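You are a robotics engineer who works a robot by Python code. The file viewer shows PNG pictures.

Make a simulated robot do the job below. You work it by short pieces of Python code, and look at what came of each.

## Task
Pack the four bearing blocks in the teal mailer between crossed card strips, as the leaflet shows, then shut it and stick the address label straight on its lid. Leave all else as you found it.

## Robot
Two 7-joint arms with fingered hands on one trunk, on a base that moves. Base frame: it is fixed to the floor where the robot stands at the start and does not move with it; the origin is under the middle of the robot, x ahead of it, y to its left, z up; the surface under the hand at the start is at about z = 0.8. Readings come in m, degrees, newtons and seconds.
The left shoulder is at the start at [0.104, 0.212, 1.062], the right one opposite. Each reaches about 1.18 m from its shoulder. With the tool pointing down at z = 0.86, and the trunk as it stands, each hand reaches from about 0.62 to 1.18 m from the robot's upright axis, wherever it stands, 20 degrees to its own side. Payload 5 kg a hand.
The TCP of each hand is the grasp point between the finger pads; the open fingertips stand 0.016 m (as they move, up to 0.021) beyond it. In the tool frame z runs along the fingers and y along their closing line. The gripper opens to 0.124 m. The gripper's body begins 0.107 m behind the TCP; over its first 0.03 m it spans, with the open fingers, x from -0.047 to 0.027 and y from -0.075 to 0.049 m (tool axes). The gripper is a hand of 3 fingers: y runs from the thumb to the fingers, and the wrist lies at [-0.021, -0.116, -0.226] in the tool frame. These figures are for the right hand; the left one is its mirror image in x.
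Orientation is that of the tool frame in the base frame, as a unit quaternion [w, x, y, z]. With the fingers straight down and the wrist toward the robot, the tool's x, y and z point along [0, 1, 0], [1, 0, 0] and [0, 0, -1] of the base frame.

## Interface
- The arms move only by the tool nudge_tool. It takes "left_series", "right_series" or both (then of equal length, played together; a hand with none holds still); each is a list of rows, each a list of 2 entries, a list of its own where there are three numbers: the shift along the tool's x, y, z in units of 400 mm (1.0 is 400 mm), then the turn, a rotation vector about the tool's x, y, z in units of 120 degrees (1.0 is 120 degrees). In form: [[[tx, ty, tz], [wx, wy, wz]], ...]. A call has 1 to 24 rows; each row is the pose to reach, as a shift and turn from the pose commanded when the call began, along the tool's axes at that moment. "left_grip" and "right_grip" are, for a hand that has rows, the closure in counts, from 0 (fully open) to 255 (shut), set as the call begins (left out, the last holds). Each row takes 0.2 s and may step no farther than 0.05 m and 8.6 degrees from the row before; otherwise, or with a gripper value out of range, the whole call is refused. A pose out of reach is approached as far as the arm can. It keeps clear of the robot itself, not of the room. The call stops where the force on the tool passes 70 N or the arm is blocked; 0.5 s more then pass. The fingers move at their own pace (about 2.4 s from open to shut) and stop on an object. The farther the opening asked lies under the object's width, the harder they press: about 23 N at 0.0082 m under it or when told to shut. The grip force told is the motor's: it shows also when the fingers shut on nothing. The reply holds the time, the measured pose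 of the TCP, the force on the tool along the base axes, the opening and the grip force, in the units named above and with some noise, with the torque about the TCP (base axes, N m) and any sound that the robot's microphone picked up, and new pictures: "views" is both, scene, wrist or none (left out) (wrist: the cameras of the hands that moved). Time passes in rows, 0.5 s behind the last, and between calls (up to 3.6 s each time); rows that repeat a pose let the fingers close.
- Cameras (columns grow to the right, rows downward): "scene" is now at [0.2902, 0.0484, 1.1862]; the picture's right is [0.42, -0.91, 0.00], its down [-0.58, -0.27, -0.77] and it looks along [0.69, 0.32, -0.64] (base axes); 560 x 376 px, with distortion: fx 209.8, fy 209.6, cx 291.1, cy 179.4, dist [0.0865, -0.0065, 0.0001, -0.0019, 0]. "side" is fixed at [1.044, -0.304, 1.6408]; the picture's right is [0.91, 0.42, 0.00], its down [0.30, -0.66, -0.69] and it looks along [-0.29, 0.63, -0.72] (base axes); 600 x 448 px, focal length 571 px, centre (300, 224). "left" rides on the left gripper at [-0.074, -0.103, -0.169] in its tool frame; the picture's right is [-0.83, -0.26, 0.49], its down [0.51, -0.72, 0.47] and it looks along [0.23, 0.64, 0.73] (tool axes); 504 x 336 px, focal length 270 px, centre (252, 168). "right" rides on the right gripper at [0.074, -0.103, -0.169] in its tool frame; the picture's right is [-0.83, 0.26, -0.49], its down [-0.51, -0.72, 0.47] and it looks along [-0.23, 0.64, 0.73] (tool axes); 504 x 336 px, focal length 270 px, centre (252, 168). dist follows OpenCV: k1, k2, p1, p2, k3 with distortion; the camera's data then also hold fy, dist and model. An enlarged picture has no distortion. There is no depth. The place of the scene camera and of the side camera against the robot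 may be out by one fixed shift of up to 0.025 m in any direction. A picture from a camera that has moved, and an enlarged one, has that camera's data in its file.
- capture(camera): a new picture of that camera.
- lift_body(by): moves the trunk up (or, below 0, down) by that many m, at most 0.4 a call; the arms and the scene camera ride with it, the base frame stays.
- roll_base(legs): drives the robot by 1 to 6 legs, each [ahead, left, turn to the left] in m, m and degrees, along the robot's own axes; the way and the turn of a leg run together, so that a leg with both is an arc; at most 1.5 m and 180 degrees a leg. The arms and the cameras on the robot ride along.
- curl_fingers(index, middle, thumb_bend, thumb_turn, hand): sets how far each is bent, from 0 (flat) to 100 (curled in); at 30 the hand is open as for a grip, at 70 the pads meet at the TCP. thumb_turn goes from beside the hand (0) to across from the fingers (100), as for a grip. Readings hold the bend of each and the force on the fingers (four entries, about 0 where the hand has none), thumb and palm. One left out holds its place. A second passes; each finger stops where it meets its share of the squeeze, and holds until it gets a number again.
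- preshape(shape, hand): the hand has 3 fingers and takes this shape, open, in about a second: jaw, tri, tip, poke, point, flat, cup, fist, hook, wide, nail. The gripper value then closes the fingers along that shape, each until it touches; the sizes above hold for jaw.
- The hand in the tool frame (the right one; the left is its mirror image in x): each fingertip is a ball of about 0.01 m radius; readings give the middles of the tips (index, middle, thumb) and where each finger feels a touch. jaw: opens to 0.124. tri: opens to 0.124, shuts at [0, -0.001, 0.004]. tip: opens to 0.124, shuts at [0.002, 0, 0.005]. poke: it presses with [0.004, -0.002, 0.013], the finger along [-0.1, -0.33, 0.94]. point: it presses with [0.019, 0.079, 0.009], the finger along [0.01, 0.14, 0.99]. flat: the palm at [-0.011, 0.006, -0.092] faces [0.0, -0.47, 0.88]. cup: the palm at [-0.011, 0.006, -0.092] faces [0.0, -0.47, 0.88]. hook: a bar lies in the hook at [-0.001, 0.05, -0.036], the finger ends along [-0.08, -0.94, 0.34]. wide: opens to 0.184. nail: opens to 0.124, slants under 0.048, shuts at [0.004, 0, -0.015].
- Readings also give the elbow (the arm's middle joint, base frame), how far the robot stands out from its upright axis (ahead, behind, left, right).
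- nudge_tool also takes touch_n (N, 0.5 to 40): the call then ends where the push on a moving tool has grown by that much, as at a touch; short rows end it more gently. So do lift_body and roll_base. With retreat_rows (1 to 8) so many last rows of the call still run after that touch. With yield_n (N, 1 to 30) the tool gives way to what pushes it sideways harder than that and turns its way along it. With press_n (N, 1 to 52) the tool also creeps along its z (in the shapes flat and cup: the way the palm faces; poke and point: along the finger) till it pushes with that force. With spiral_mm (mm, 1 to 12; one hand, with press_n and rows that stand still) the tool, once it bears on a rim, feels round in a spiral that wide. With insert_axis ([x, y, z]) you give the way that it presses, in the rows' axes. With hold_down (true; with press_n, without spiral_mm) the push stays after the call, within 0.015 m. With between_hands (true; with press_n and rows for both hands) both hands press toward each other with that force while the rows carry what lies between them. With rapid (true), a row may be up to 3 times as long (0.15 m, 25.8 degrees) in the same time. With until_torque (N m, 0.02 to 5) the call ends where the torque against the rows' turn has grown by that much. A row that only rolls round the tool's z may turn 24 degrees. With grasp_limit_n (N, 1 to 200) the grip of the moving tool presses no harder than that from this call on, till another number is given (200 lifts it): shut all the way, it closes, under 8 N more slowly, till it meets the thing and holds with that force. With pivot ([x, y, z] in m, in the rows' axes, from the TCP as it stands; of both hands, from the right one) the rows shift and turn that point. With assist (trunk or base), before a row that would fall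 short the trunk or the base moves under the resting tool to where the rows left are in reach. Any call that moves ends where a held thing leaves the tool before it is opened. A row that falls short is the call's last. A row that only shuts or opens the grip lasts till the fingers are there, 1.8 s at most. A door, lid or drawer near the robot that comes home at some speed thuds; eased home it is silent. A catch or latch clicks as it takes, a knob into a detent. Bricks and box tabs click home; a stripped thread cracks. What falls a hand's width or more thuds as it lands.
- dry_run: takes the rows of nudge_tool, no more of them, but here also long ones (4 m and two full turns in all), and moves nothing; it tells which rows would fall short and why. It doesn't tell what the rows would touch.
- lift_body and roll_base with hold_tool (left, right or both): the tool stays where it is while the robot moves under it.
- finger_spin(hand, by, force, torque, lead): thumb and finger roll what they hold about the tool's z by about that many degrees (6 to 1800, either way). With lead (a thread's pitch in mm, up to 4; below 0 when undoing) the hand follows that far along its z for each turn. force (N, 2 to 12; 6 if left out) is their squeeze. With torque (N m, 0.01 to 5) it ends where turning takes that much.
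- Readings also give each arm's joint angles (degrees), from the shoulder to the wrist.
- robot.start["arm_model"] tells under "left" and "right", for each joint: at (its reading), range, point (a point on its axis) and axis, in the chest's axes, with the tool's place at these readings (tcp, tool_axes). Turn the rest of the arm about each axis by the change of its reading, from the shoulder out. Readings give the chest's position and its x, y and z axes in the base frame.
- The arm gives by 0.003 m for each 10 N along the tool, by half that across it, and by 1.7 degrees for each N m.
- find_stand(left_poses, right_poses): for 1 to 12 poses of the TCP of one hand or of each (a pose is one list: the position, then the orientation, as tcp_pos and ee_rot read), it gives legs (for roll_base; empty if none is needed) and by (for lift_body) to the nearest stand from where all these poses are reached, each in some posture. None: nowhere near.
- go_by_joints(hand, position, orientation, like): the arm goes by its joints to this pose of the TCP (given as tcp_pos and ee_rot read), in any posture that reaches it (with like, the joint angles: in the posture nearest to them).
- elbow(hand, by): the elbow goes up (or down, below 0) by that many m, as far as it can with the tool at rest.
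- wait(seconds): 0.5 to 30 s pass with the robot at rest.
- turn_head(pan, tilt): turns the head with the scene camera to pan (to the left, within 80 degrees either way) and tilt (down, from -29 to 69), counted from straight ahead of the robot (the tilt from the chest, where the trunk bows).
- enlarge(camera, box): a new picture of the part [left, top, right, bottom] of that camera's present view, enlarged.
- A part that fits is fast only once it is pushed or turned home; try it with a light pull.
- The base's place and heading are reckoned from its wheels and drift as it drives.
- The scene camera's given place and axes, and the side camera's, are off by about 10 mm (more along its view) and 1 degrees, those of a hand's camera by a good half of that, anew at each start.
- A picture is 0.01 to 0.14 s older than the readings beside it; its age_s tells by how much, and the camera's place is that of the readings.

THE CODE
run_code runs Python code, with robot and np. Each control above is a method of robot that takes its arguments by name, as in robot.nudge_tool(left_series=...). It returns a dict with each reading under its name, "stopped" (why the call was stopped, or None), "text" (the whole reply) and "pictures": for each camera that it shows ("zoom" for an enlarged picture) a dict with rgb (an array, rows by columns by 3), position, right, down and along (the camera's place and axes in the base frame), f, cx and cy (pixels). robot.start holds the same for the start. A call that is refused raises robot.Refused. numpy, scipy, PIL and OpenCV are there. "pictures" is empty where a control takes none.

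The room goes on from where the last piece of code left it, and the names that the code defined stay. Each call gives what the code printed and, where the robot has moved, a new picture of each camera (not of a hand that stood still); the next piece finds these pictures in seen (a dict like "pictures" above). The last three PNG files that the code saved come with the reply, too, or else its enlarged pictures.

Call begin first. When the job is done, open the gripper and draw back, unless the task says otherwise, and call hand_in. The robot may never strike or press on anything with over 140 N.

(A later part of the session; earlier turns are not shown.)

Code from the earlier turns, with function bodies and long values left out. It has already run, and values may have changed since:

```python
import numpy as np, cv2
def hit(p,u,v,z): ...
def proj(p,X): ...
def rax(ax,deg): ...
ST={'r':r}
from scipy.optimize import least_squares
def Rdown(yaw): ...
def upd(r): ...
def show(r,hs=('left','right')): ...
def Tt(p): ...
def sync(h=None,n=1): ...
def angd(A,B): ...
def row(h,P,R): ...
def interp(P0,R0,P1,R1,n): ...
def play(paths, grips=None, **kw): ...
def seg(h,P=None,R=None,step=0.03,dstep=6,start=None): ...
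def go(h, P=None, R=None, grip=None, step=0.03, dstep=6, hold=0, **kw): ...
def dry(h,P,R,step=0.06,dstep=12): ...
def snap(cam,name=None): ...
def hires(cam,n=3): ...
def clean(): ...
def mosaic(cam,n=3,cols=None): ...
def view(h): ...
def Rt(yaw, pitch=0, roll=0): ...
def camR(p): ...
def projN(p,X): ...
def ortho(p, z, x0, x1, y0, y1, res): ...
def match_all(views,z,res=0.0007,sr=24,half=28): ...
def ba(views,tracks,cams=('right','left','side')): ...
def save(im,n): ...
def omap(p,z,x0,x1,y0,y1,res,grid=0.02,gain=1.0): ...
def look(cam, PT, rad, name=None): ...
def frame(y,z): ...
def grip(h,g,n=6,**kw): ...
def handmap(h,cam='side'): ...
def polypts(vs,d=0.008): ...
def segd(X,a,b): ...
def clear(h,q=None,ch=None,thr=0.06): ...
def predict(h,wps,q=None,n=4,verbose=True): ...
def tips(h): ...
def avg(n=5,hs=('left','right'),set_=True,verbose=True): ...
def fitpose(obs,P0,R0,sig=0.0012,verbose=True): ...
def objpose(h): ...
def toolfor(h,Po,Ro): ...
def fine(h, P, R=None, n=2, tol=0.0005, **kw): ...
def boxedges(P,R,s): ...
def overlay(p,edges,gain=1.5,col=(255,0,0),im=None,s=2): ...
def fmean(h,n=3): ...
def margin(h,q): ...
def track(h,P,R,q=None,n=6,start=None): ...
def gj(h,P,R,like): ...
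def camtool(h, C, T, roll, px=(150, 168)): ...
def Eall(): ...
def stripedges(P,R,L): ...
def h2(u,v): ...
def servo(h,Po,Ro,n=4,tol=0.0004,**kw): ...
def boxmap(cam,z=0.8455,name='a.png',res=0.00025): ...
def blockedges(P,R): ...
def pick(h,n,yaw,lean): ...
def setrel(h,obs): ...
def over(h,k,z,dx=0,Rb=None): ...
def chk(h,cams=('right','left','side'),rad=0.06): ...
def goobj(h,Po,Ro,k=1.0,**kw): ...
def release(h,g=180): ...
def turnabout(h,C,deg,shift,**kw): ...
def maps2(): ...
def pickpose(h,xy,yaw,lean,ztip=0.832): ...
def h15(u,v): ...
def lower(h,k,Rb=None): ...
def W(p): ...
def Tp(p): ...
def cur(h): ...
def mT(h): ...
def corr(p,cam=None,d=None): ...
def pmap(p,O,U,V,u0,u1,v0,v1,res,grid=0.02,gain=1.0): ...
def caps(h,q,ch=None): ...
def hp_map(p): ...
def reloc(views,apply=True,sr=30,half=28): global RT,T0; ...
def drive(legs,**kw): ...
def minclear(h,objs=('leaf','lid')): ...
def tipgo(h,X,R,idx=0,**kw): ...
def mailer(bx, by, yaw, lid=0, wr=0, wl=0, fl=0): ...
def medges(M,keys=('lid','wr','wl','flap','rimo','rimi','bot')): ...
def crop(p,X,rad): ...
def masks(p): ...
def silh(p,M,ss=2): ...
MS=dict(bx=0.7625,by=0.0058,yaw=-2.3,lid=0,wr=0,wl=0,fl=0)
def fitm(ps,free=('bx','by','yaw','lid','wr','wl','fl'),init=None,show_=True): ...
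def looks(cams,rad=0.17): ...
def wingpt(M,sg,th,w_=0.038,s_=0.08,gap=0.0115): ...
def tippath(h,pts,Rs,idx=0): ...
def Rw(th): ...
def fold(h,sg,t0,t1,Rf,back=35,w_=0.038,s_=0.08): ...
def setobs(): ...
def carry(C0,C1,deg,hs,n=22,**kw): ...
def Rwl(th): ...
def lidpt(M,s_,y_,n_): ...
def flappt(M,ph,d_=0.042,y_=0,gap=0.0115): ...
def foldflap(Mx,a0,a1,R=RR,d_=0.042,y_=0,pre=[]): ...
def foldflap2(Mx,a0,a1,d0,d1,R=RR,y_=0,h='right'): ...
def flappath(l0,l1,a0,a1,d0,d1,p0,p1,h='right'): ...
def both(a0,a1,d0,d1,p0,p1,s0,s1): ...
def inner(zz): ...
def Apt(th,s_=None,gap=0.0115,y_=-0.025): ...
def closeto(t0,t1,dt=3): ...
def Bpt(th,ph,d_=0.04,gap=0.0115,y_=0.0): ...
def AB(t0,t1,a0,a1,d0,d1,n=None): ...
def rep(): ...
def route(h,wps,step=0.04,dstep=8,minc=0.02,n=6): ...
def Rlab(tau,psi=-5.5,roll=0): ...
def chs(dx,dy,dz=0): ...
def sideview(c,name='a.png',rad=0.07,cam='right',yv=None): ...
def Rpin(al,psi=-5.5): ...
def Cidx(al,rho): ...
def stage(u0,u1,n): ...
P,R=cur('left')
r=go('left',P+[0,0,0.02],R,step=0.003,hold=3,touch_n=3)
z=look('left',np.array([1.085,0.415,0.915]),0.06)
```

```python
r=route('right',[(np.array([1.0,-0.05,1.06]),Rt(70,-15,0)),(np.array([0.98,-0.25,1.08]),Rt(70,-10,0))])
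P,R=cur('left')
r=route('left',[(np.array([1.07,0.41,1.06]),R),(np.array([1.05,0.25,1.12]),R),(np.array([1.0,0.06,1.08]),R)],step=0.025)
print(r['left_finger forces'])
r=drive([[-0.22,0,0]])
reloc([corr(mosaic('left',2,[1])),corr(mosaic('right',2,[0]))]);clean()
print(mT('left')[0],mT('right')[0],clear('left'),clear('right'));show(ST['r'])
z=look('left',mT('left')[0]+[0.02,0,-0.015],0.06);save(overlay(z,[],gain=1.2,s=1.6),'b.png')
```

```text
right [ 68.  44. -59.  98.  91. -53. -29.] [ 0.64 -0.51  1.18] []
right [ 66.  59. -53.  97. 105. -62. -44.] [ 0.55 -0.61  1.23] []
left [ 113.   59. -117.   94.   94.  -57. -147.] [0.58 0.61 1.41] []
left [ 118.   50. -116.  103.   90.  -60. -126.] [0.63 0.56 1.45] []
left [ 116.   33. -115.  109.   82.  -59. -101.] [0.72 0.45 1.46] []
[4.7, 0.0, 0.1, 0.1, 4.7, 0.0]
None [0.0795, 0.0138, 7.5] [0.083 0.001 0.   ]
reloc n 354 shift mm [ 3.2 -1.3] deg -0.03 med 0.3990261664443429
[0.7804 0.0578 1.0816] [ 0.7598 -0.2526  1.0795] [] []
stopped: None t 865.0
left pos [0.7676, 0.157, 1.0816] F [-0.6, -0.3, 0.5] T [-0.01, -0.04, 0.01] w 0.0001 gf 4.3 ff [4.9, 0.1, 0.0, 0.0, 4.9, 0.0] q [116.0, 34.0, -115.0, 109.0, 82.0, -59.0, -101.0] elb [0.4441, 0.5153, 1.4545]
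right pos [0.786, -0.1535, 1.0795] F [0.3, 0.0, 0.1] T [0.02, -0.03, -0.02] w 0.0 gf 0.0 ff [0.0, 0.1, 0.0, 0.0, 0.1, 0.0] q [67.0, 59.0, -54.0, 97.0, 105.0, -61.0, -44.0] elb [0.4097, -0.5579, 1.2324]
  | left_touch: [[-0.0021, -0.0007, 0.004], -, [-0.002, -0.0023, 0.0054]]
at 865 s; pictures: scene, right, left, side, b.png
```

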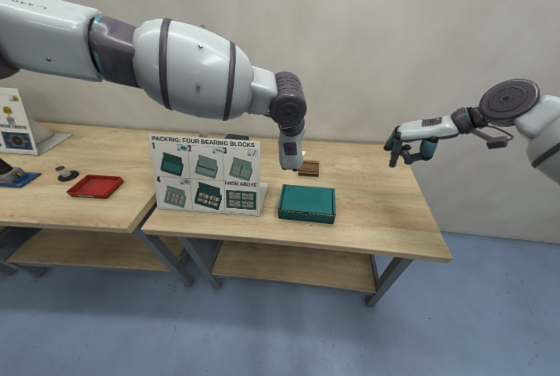

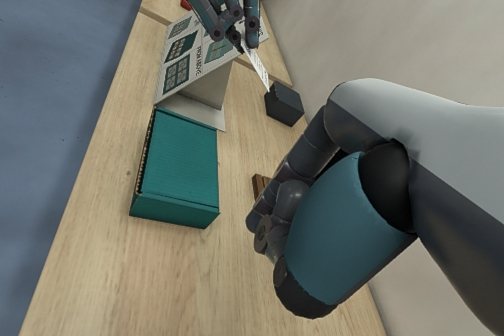

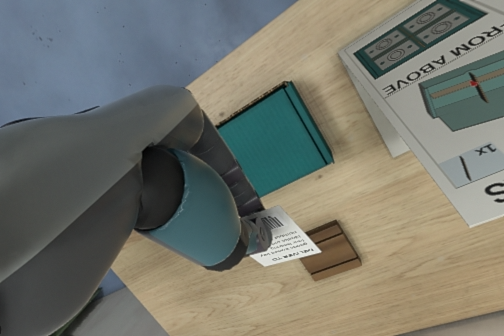

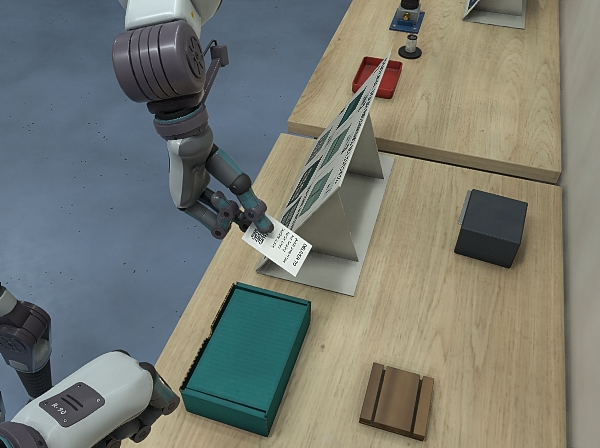

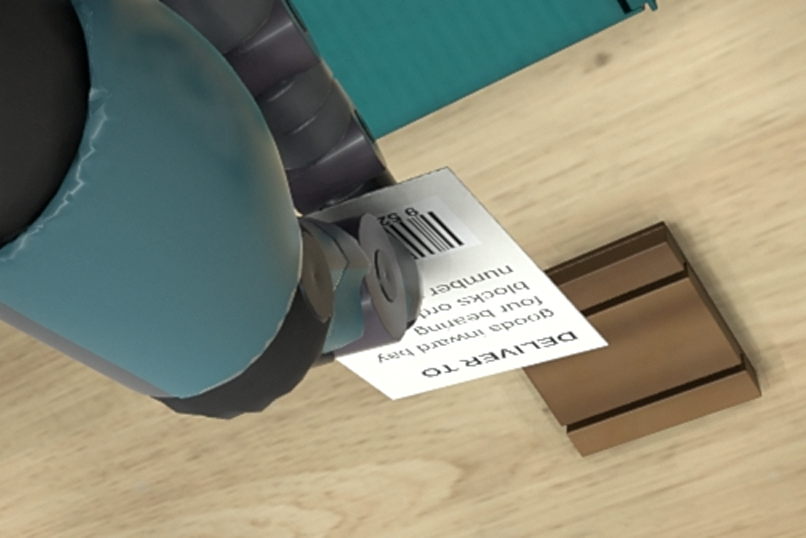

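```python
zs=looks(['side','right'],0.15)
fitm(zs,free=('bx','by','yaw'),show_=False);M=mailer(**MS)
Rb=rax([0,0,1],MS['yaw'])
save(pmap(zs[0],M['B']([0,0,0.865]),Rb[:,1],Rb[:,0],0.125,-0.125,0.085,-0.085,0.00025,0.01,1.7),'a.png')
tp=np.array([-0.002,-0.0016,0.0045])
def labtool(al,Efar,psi):
    t=np.radians(al);u=rax([0,0,1],psi)@np.array([np.cos(t),0,-np.sin(t)]);R=Rpin(al,psi);return Efar-u*0.073-R@tp,R
P,R=labtool(24,M['B']([0.047,0,0.8655+0.025]),MS['yaw']);print(P)
setobs();q=predict('left',[(P+[0,0,0.08],R),(P,R),(P-[0,0,0.025],R),(P-[0.04,0,0.03],R)])
r=go('left',P+[0,0,0.08],R,step=0.025);r=go('left',P,R,step=0.02,hold=1);show(r,['left'])
```

```text
{'bx': 0.7728, 'by': 0.0075, 'yaw': -0.8, 'lid': 91.0, 'wr': 88.9, 'wl': 86.4, 'fl': 90.0} 620
[0.7485 0.0056 0.9213]
[0.749 0.006 1.001] err 0.000 0.0 [ 108.   27. -117.  112.   60.  -59.  -77.] elb [0.54 0.4  1.4 ] []
[0.749 0.006 0.921] err 0.000 0.0 [ 101.   25. -120.  108.   53.  -56.  -75.] elb [0.54 0.39 1.35] []
[0.749 0.006 0.896] err 0.000 0.0 [  99.   24. -121.  106.   51.  -55.  -74.] elb [0.54 0.38 1.33] [(0.059, 'palm', 'lid')]
[0.709 0.006 0.891] err 0.000 0.0 [  98.   25. -121.  111.   47.  -58.  -69.] elb [0.54 0.39 1.33] []
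stopped: None t 868.0
left pos [0.7416, 0.1023, 0.9209] F [0.1, -1.5, 0.0] T [0.03, 0.0, -0.03] w 0.0001 gf 4.9 ff [4.9, 0.1, 0.0, 0.0, 4.8, 0.1] q [102.0, 25.0, -121.0, 108.0, 53.0, -56.0, -74.0] elb [0.4933, 0.4524, 1.3562]
  | left_touch: [[-0.0016, -0.0016, 0.0039], -, [-0.0019, -0.0002, 0.0043]]
at 868 s; pictures: scene, left, side, a.png
```

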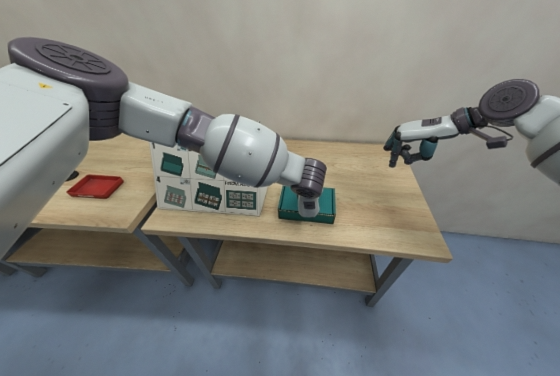

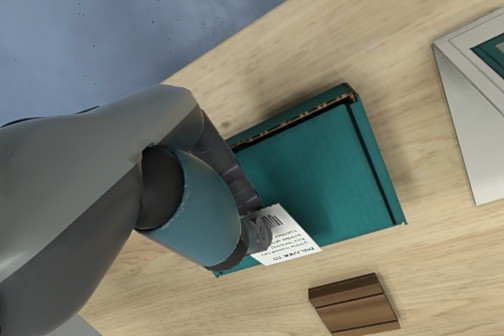

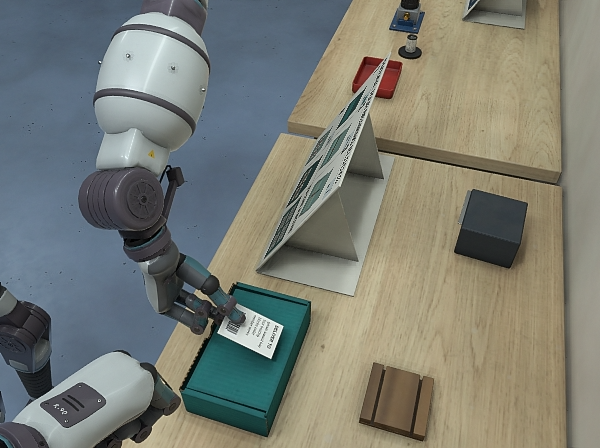

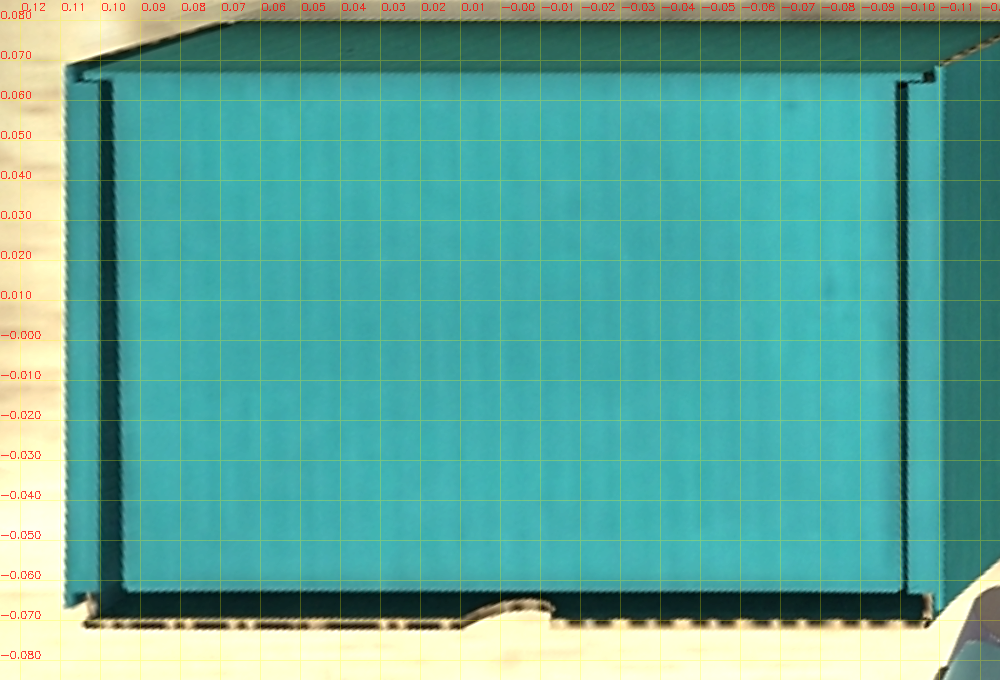

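```python
RA2=Rt(90,0,15)
r=route('right',[(np.array([0.85,-0.10,0.96]),RA2)])
cL=M['B']([0.005,0,0.905])
zs=[look(k,cL,0.06) for k in('side','left','right')]
def labcorners(Ec,al,psi,rho):
    Rm=rax([0,0,1],psi)@rax([0,1,0],al)@rax([1,0,0],rho)
    return [Ec+Rm@np.array([a,b,0]) for a,b in((0,-0.03),(0,0.03),(-0.09,0.03),(-0.09,-0.03))]
def edg(C): return [(C[i],C[(i+1)%4]) for i in range(4)]
C=labcorners(M['B']([0.047,0,0.8905]),24,MS['yaw'],0)
for z,n in zip(zs,'abc'): save(overlay(z,edg(C),gain=1.1,s=1.6),n+'.png')
```

```text
right [ 77.  24. -64.  54. 103. -85. -62.] [ 0.52 -0.38  1.2 ] []
at 870 s; pictures: scene, right, side, a.png, b.png, c.png
```

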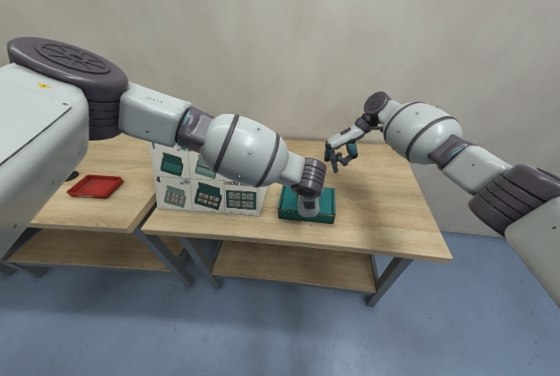

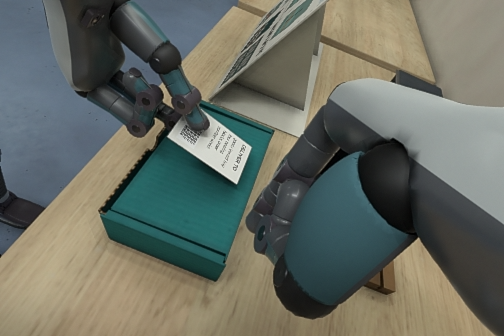

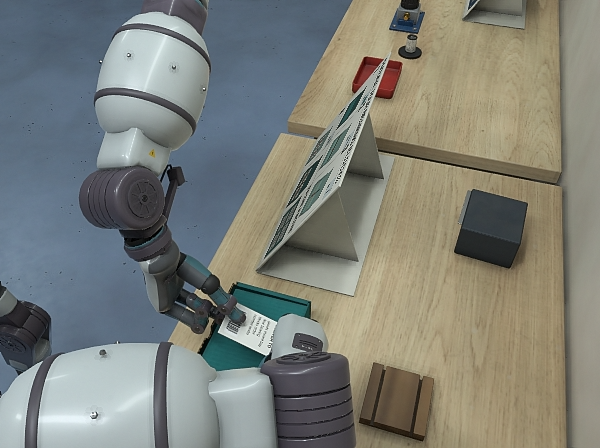

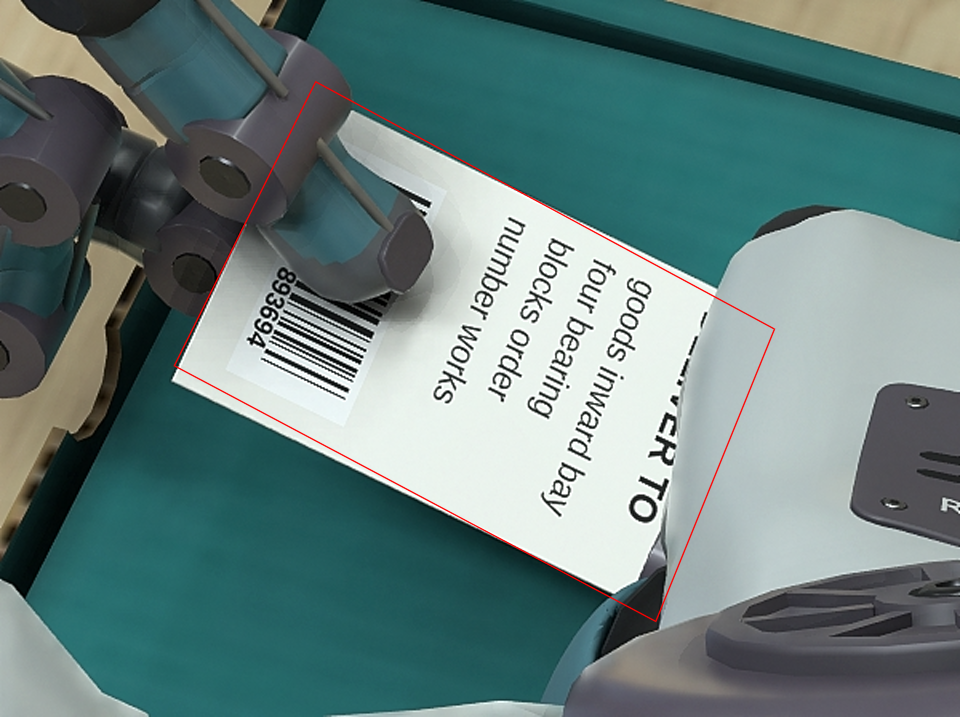

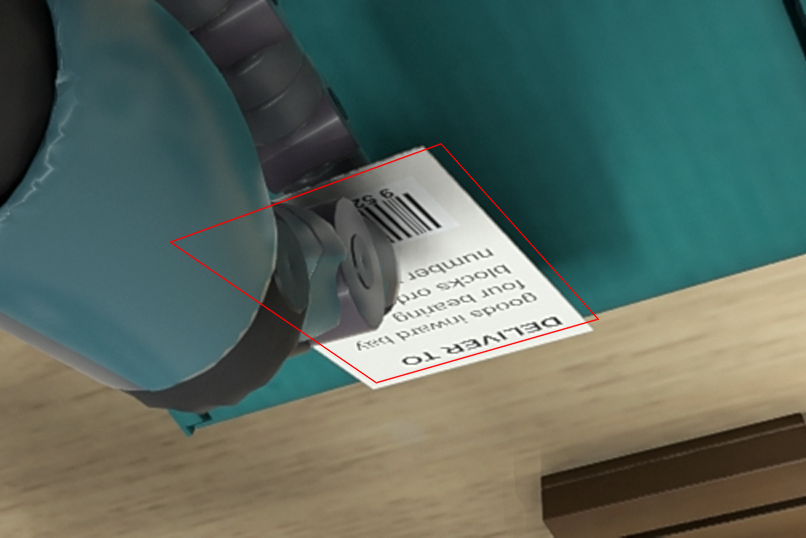

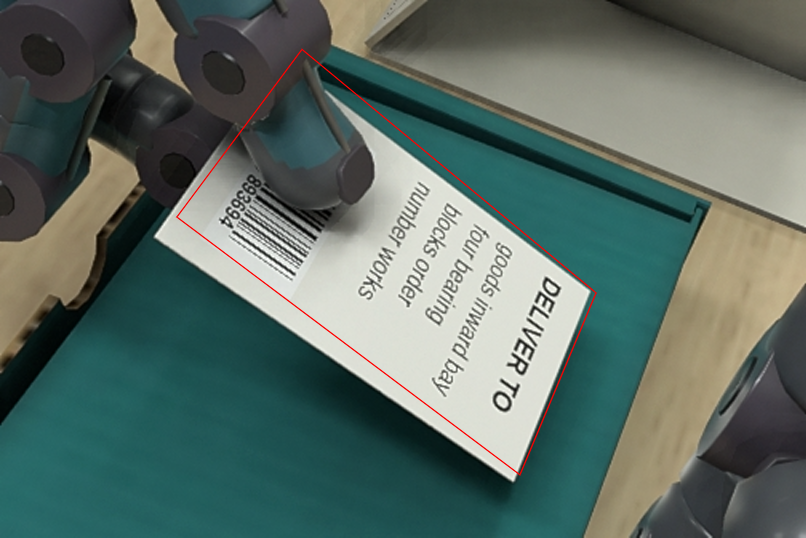

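```python
def fitlab(obs,eobs,x0,s=1.6):
    cams=sorted({i for i,_,_ in obs}|{i for i,_,_ in eobs})
    def f(x):
        C=labcorners(x[:3],*x[3:6]);e=[]
        off={c:x[6+3*k:9+3*k] for k,c in enumerate(cams)}
        for i,k,uv in obs: e+=list((proj(zs[i],W(C[k]+off[i]))*s-np.array(uv)-0.5)/1.5)
        for i,k,uv in eobs:
            a=proj(zs[i],W(C[k]+off[i]))*s;b=proj(zs[i],W(C[(k+1)%4]+off[i]))*s;d=(b-a)/np.linalg.norm(b-a);v=np.array(uv)+0.5-a;e.append((d[0]*v[1]-d[1]*v[0])/1.5)
        return np.r_[e,x[6:]/0.001]
    r_=least_squares(f,np.r_[x0,np.zeros(3*len(cams))],x_scale=[0.001]*3+[1]*3+[0.001]*(3*len(cams)))
    print('E',r_.x[:3],'al,psi,roll',r_.x[3:6].round(2),'res',np.abs(r_.fun).max().round(2),r_.x[6:].round(4));return r_.x[:6]
x=fitlab([(2,0,(513,482)),(2,1,(592,291)),(2,3,(155,237)),(1,1,(593,329)),(1,0,(372,389)),(1,2,(424,147)),(0,3,(171,380))],[(2,1,(335,93)),(0,3,(610,594)),(0,1,(355,110)),(0,1,(715,288)),(1,3,(315,347))],np.r_[M['B']([0.047,0,0.8905]),24,-0.8,0])
Pm,Rm=mT('left');RLb=rax([0,0,1],x[4])@rax([0,1,0],x[3])@rax([1,0,0],x[5])
LREL=(Rm.T@(x[:3]-Pm),Rm.T@RLb);print(LREL,RLb.T@(Pm+Rm@tp-x[:3]))
```

```text
E [0.8201 0.0052 0.8926] al,psi,roll [22.1   0.4   2.38] res 1.48 [ 0.0008  0.0013  0.0004  0.0003  0.0002 -0.0003 -0.0011 -0.0015 -0.0001]
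(array([-0.0009, -0.0111,  0.0773]), array([[ 0.0004, -0.9808,  0.1949],
       [-0.1374, -0.1931, -0.9715],
       [ 0.9905, -0.0264, -0.1349]])) [-0.0734  0.0011  0.0004]
at 870 s; pictures: none, as the robot has not moved
```

```python
def labpose(Ec,al,psi,rho=0):
    RL_=rax([0,0,1],psi)@rax([0,1,0],al)@rax([1,0,0],rho);R=RL_@LREL[1].T;return Ec-R@LREL[0],R
P,R=labpose(M['B']([0.047,0,0.8665+0.008]),21.5,MS['yaw'])
r=go('left',P,R,step=0.008,dstep=2,hold=1)
P,R=labpose(M['B']([0.047,0,0.8665+0.001]),21.5,MS['yaw'])
r=go('left',P,R,step=0.002,hold=2);print(mT('left')[0]-P,angd(mT('left')[1],R),r['left_finger forces'],Tt(r['left_mean force']))
r=go('right',np.array([0.86,-0.13,0.95]),RA2,hold=1)
cL=M['B']([0.005,0,0.88])
zs=[look(k,cL,0.06) for k in('side','left','right')]
C=labcorners(M['B']([0.047,0,0.8675]),21.5,MS['yaw'],0)
for z,n in zip(zs,'abc'): save(overlay(z,edg(C),gain=1.3,s=1.6),n+'.png')
```

```text
[ 0.0011  0.0017 -0.0015] 0.26448124616725754 [4.7, 0.0, 0.0, 0.0, 4.8, 0.0] [ 0.0846  0.1909 -0.27  ]
at 873 s; pictures: scene, right, left, side, a.png, b.png, c.png
```

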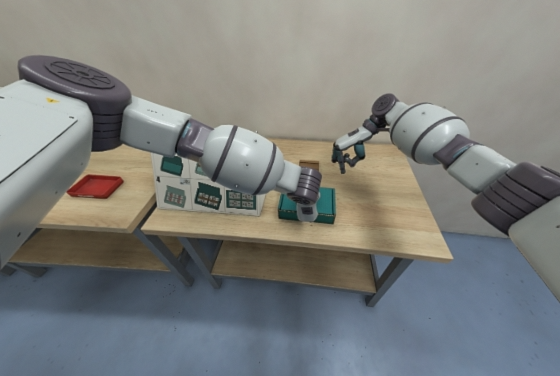

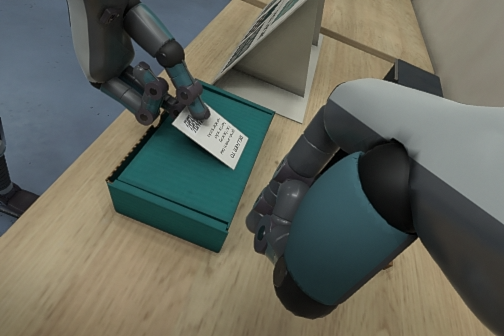

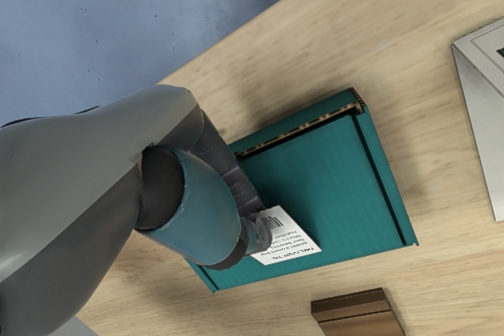

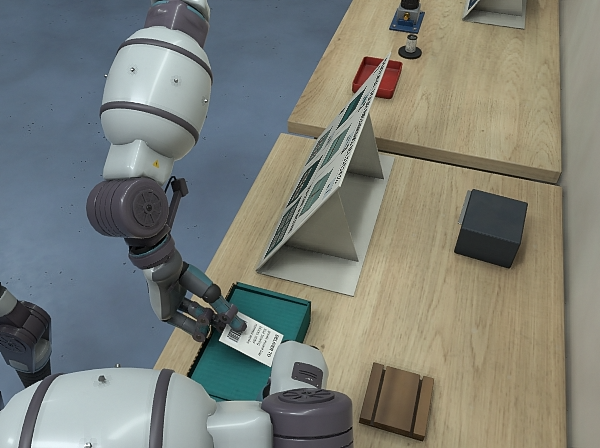

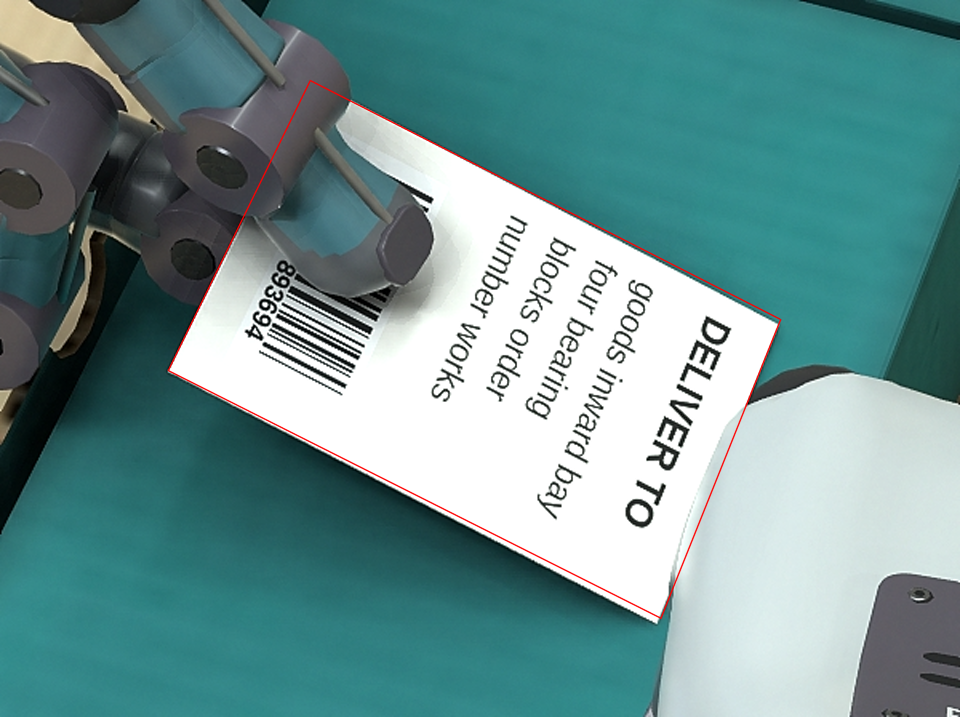

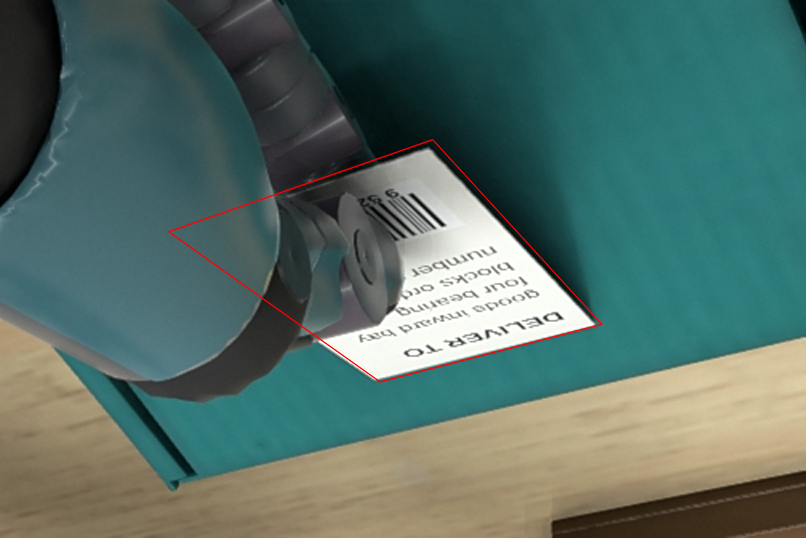

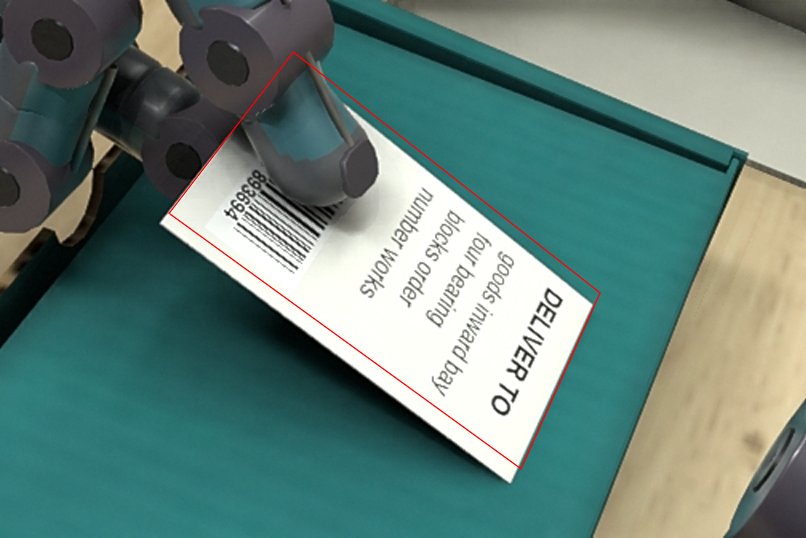

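```python
def toB(X): return rax([0,0,1],-MS['yaw'])@(X-M['B']([0,0,0]))
def hb(z,u,v,zz=0.8668,s=1.6): return toB(Tp(hit(z,(u+0.5)/s,(v+0.5)/s,zz)))
a,b_,c_,d_=[hb(zs[1],*uv) for uv in((600,324),(379,381),(800,339.5),(200,481))];print(a,b_,c_,d_)
print('label edge',np.degrees(np.arctan2(-(a-b_)[0],(a-b_)[1])),'hinge',np.degrees(np.arctan2(-(c_-d_)[0],(c_-d_)[1])))
a,b_,c_,d_=[hb(zs[2],*uv) for uv in((594,304),(511,482),(742,165),(595,535))];print(a,b_,c_,d_)
print('label edge',np.degrees(np.arctan2(-(a-b_)[0],(a-b_)[1])),'hinge',np.degrees(np.arctan2(-(c_-d_)[0],(c_-d_)[1])))
Ef=(a+b_)/2;print(Ef,ST['r']['right_fingertips'])
XA=M['B']([Ef[0]-0.008,Ef[1],0.881])
t=np.array(ST['r']['right_fingertips'][0]);print(dry('right',XA+[0,0,0.012]-RA2@t,RA2))
r=tipgo('right',XA+[0.01,0,0.05],RA2,step=0.025);r=tipgo('right',XA+[0,0,0.010],RA2,step=0.01,hold=1);print(toB(tips('right')[0]),r['right_finger forces'],r['left_finger forces'])
z=look('right',cL,0.06);save(overlay(z,[],gain=1.3,s=1.6),'a.png');z=look('left',cL+[0.02,0,0],0.06);save(overlay(z,[],gain=1.3,s=1.6),'b.png')
```

```text
[0.0476 0.0294 0.8668] [ 0.0475 -0.0305  0.8668] [0.0672 0.0698 0.8668] [ 0.0669 -0.1     0.8668]
label edge -0.1322658147519682 hinge -0.08282321139813738
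[0.0469 0.0263 0.8668] [ 0.0463 -0.0339  0.8668] [0.0681 0.0974 0.8668] [ 0.0675 -0.0386  0.8668]
label edge -0.5597475350183162 hinge -0.26429227579690384
[ 0.0466 -0.0038  0.8668] [[0.004, 0.0015, 0.0041], [-0.0134, -0.0045, -0.0575], [0.0082, -0.0039, -0.0494]]
every row is in reach
right fingertips at the last pose, as now bent (base frame): [[0.806, 0.108, 0.893], [0.839, 0.106, 0.948], [0.816, 0.103, 0.947]]
[ 0.0397 -0.0036  0.8911] [0.0, 0.0, 0.0, 0.1, 0.0, 0.0] [4.8, 0.0, 0.0, 0.1, 4.8, 0.0]
at 876 s; pictures: scene, right, side, a.png, b.png
```

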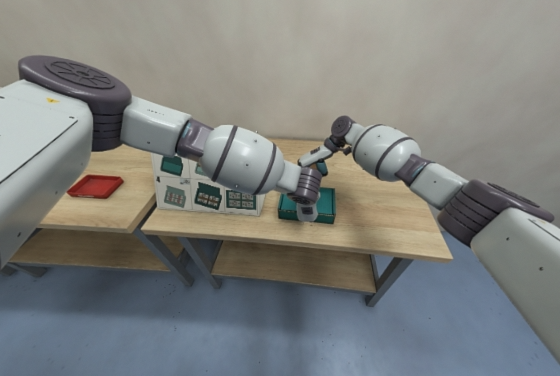

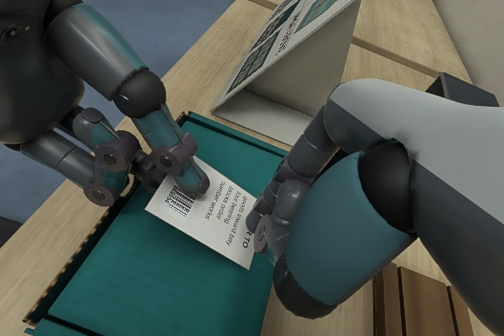

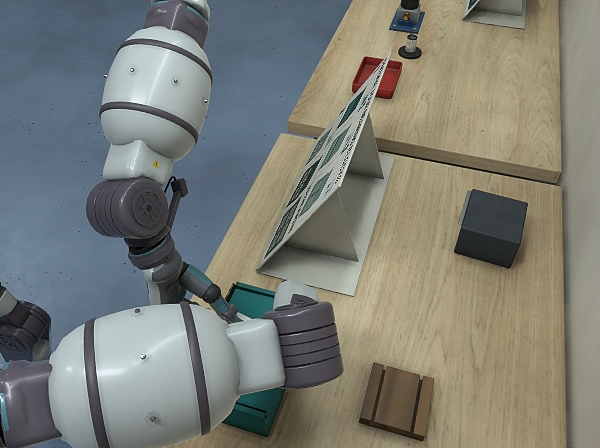

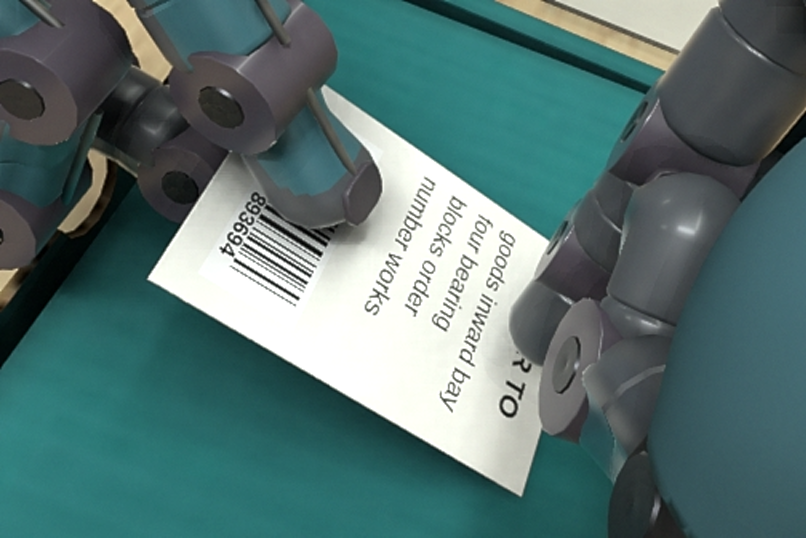

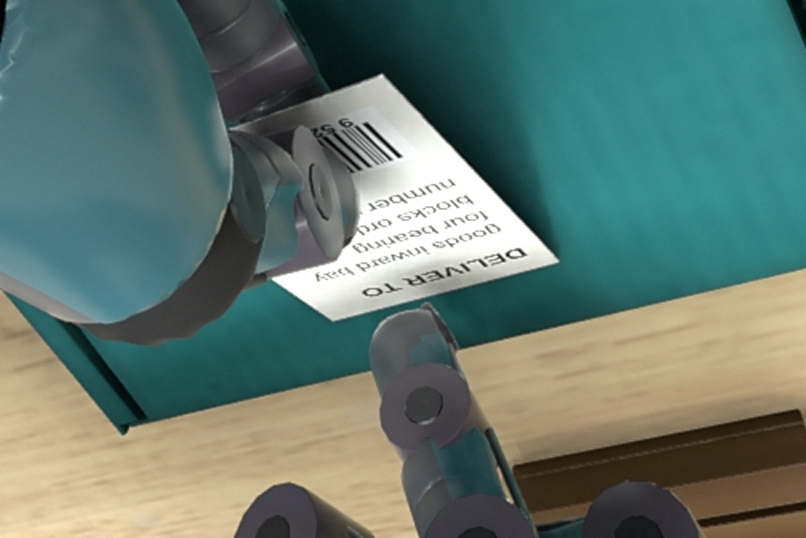

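```python
print('proj',proj(z,W(tips('right')[0]))*1.6)
X=XA+np.array([-0.002,0,0.004])
r=tipgo('right',X,RA2,step=0.003,hold=1);print(toB(tips('right')[0]),r['right_finger forces'][0])
for i in range(9):
    if r['right_finger forces'][0]>0.4:break
    P,R=cur('right');r=go('right',P+[0,0,-0.001],R,hold=1);print(toB(tips('right')[0]),r['right_finger forces'][0],r['left_finger forces'],r.get('right_touch'))
z=look('right',cL,0.06);save(overlay(z,[],gain=1.3,s=1.6),'a.png');z=look('left',cL+[0.02,0,0],0.06);save(overlay(z,[],gain=1.3,s=1.6),'b.png')
```

```text
proj [412.9164 356.7131]
[ 0.0376 -0.0044  0.8861] 0.0
[ 0.0376 -0.0031  0.8844] 0.0 [4.9, 0.0, 0.0, 0.0, 4.8, 0.0] None
[ 0.0369 -0.0024  0.8825] 0.0 [4.8, 0.0, 0.1, 0.0, 4.8, 0.0] None
[ 0.0368 -0.0028  0.8817] 0.0 [4.8, 0.1, 0.0, 0.0, 4.7, 0.0] None
[ 0.0374 -0.0039  0.8813] 1.8 [5.0, 0.0, 0.0, 0.0, 4.6, 0.0] [[0.0079, 0.0048, 0.0157], None, None]
at 879 s; pictures: scene, right, side, a.png, b.png
```

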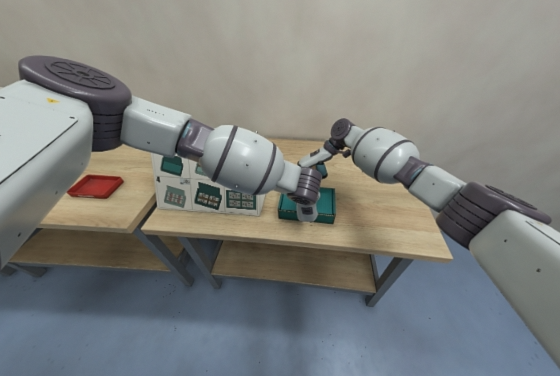

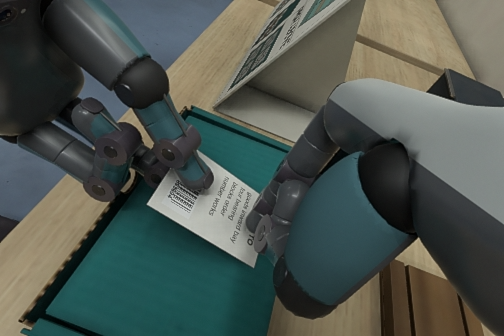

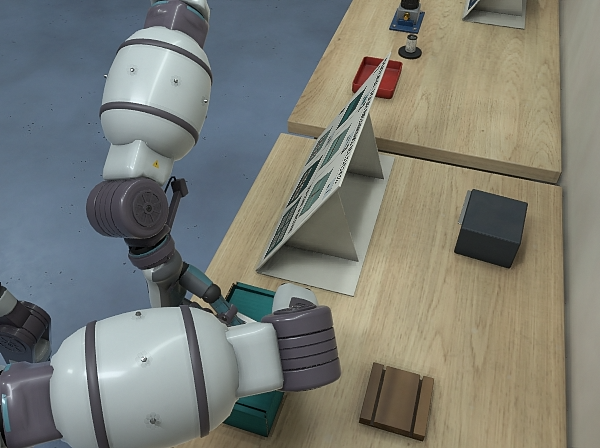

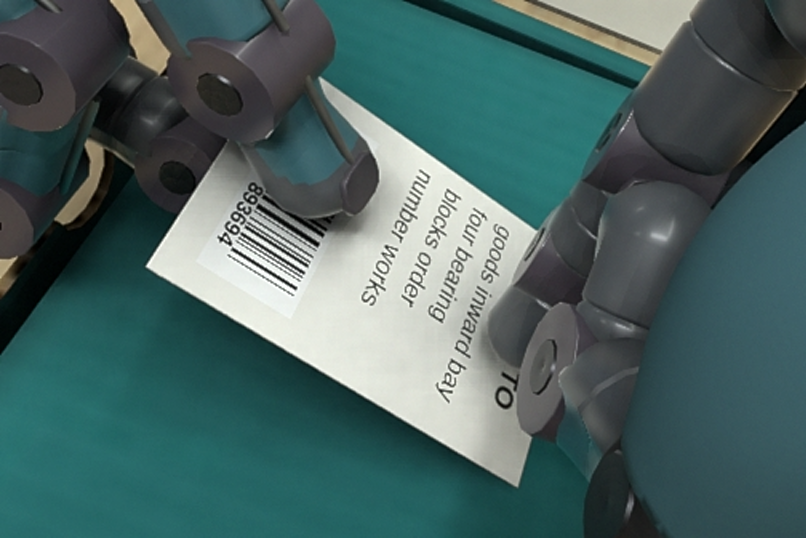

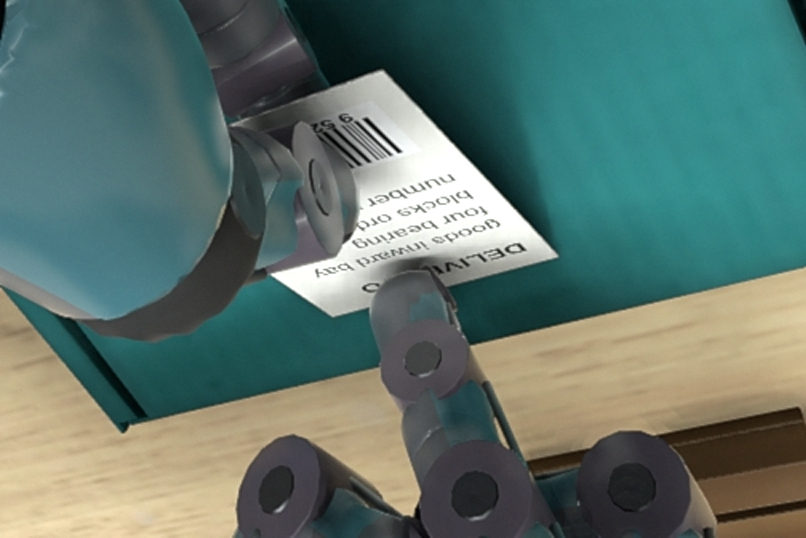

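```python
P,R=cur('right');ax=(R.T@np.array([0,0,-1.])).tolist()
r=upd(robot.nudge_tool(right_series=[[[0,0,0],[0,0,0]]]*3,press_n=2,hold_down=True,insert_axis=ax));show(r);print(toB(tips('right')[0]),r['left_bend'])
if not r['stopped']:
    r=upd(robot.curl_fingers(thumb_bend=60,hand='left'));show(r);print(r['left_bend'],r['left_fingertips'],toB(tips('right')[0]),toB(tips('left')[0]))
z=look('right',cL,0.06);save(overlay(z,[],gain=1.3,s=1.6),'a.png');z=look('left',cL+[0.02,0,0],0.06);save(overlay(z,[],gain=1.3,s=1.6),'b.png')
```

```text
stopped: None t 880.2
left pos [0.7419, 0.1033, 0.8948] F [0.3, 0.0, -0.2] T [0.02, 0.0, 0.0] w 0.0001 gf 5.4 ff [4.8, 0.0, 0.1, 0.0, 4.7, 0.0] q [99.0, 25.0, -121.0, 107.0, 49.0, -53.0, -73.0] elb [0.489, 0.4587, 1.3308]
right pos [0.8087, 0.1062, 0.8846] F [-0.5, 0.3, 0.7] T [-0.01, 0.03, -0.02] w 0.0 gf 0.1 ff [1.2, 0.0, 0.1, 0.1, 0.1, 0.0] q [72.0, 19.0, -68.0, 56.0, 100.0, -76.0, -58.0] elb [0.5538, -0.2606, 1.1522]
  | left_touch: [[-0.0018, -0.0001, 0.0036], -, [-0.002, -0.0014, 0.0038]]
  | right_touch: [[0.0082, 0.006, 0.0151], -, -]
[ 0.0375 -0.0044  0.8818] [70.0, 99.0, 71.0, 100.0]
stopped: None t 881.5
left pos [0.7416, 0.1034, 0.8948] F [-0.3, 0.2, -0.5] T [-0.01, 0.02, -0.02] w 0.0085 gf 0.4 ff [0.7, 0.0, 0.1, 0.0, 0.1, 0.0] q [99.0, 25.0, -121.0, 107.0, 49.0, -53.0, -73.0] elb [0.489, 0.4587, 1.3308]
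right pos [0.8088, 0.1064, 0.8846] F [0.5, 0.3, 2.8] T [0.02, 0.0, -0.02] w 0.0 gf 0.1 ff [2.5, 0.0, 0.0, 0.0, 0.1, 0.0] q [72.0, 19.0, -68.0, 56.0, 100.0, -76.0, -58.0] elb [0.5538, -0.2606, 1.1522]
  | left_touch: [[-0.0018, -0.0004, 0.005], -, -]
  | right_touch: [[0.0076, 0.0055, 0.0156], -, -]
[68.0, 99.0, 66.0, 100.0] [[-0.0032, 0.0074, 0.006], [0.0129, -0.0041, -0.0672], [-0.001, -0.0164, 0.0029]] [ 0.0376 -0.0042  0.8818] [-0.0235  0.0016  0.885 ]
at 882 s; pictures: scene, left, side, a.png, b.png
```

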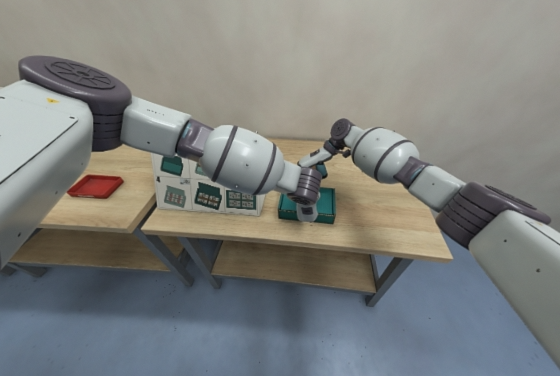

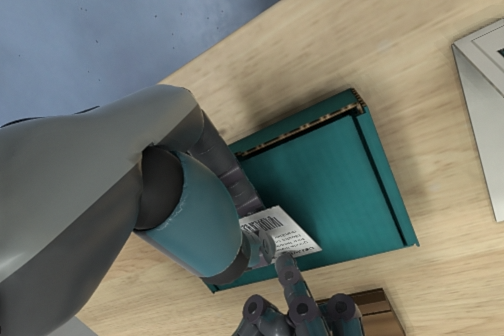

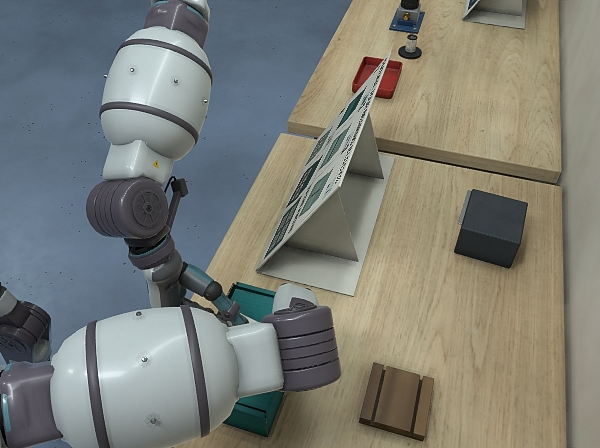

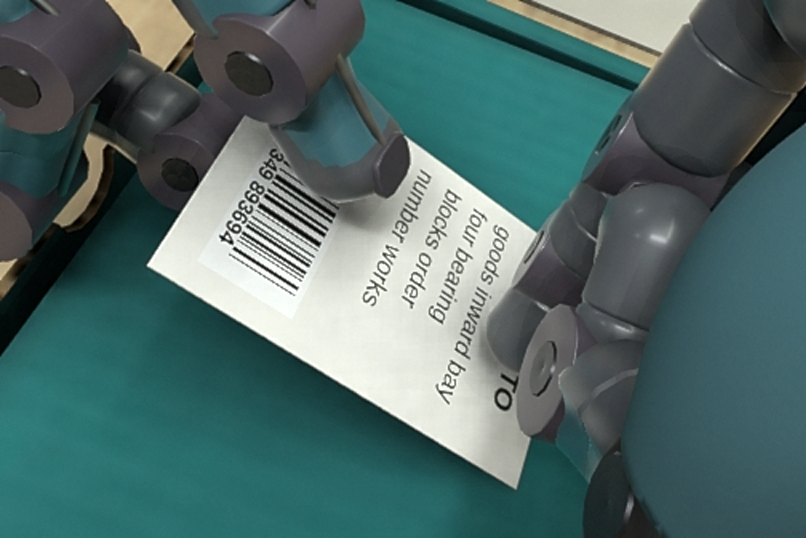

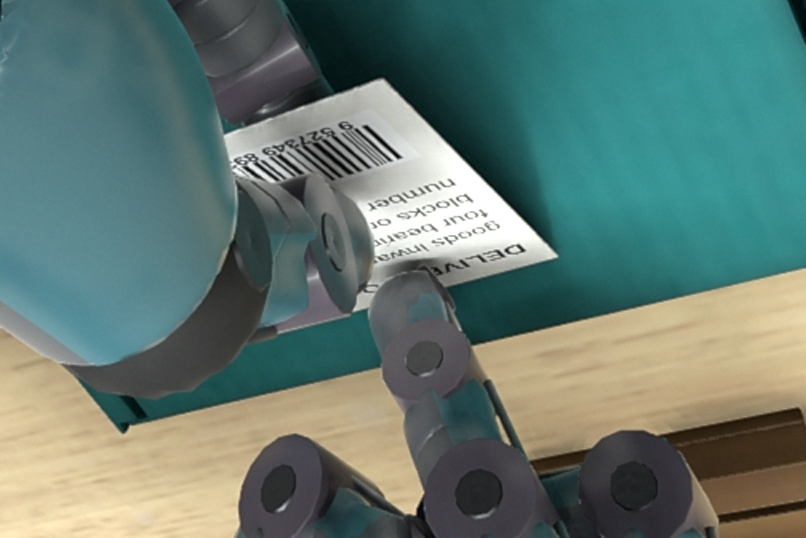

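```python
P,R=cur('left');ub=Rb[:,0]
def st_(): print('A',ST['r']['right_finger forces'][0],toB(tips('right')[0]),'L',ST['r']['left_finger forces'],toB(tips('left')[0]),ST['r']['stopped'])
r=go('left',P-ub*0.012+[0,0,-0.003],R,step=0.0012,hold=1);st_()
z0=look('right',cL,0.06)
if not r['stopped'] and r['right_finger forces'][0]>0.5:
    r=go('left',P-ub*0.021+[0,0,-0.006],R,step=0.001,hold=1);st_()
z=look('right',cL,0.06);save(np.hstack([overlay(z_,[],gain=1.3,s=1.4) for z_ in (z0,z)]),'a.png');z=look('left',cL+[0.01,0,0],0.07);save(overlay(z,[],gain=1.3,s=1.6),'b.png')
```

```text
A 1.2 [ 0.0382 -0.0039  0.8797] L [0.2, 0.0, 0.0, 0.0, 0.0, 0.0] [-0.036   0.002   0.8821] None
A 0.9 [ 0.0355 -0.0027  0.8782] L [0.2, 0.0, 0.0, 0.0, 0.0, 0.0] [-0.0455  0.0004  0.8799] None
at 887 s; pictures: scene, right, left, side, a.png, b.png
```

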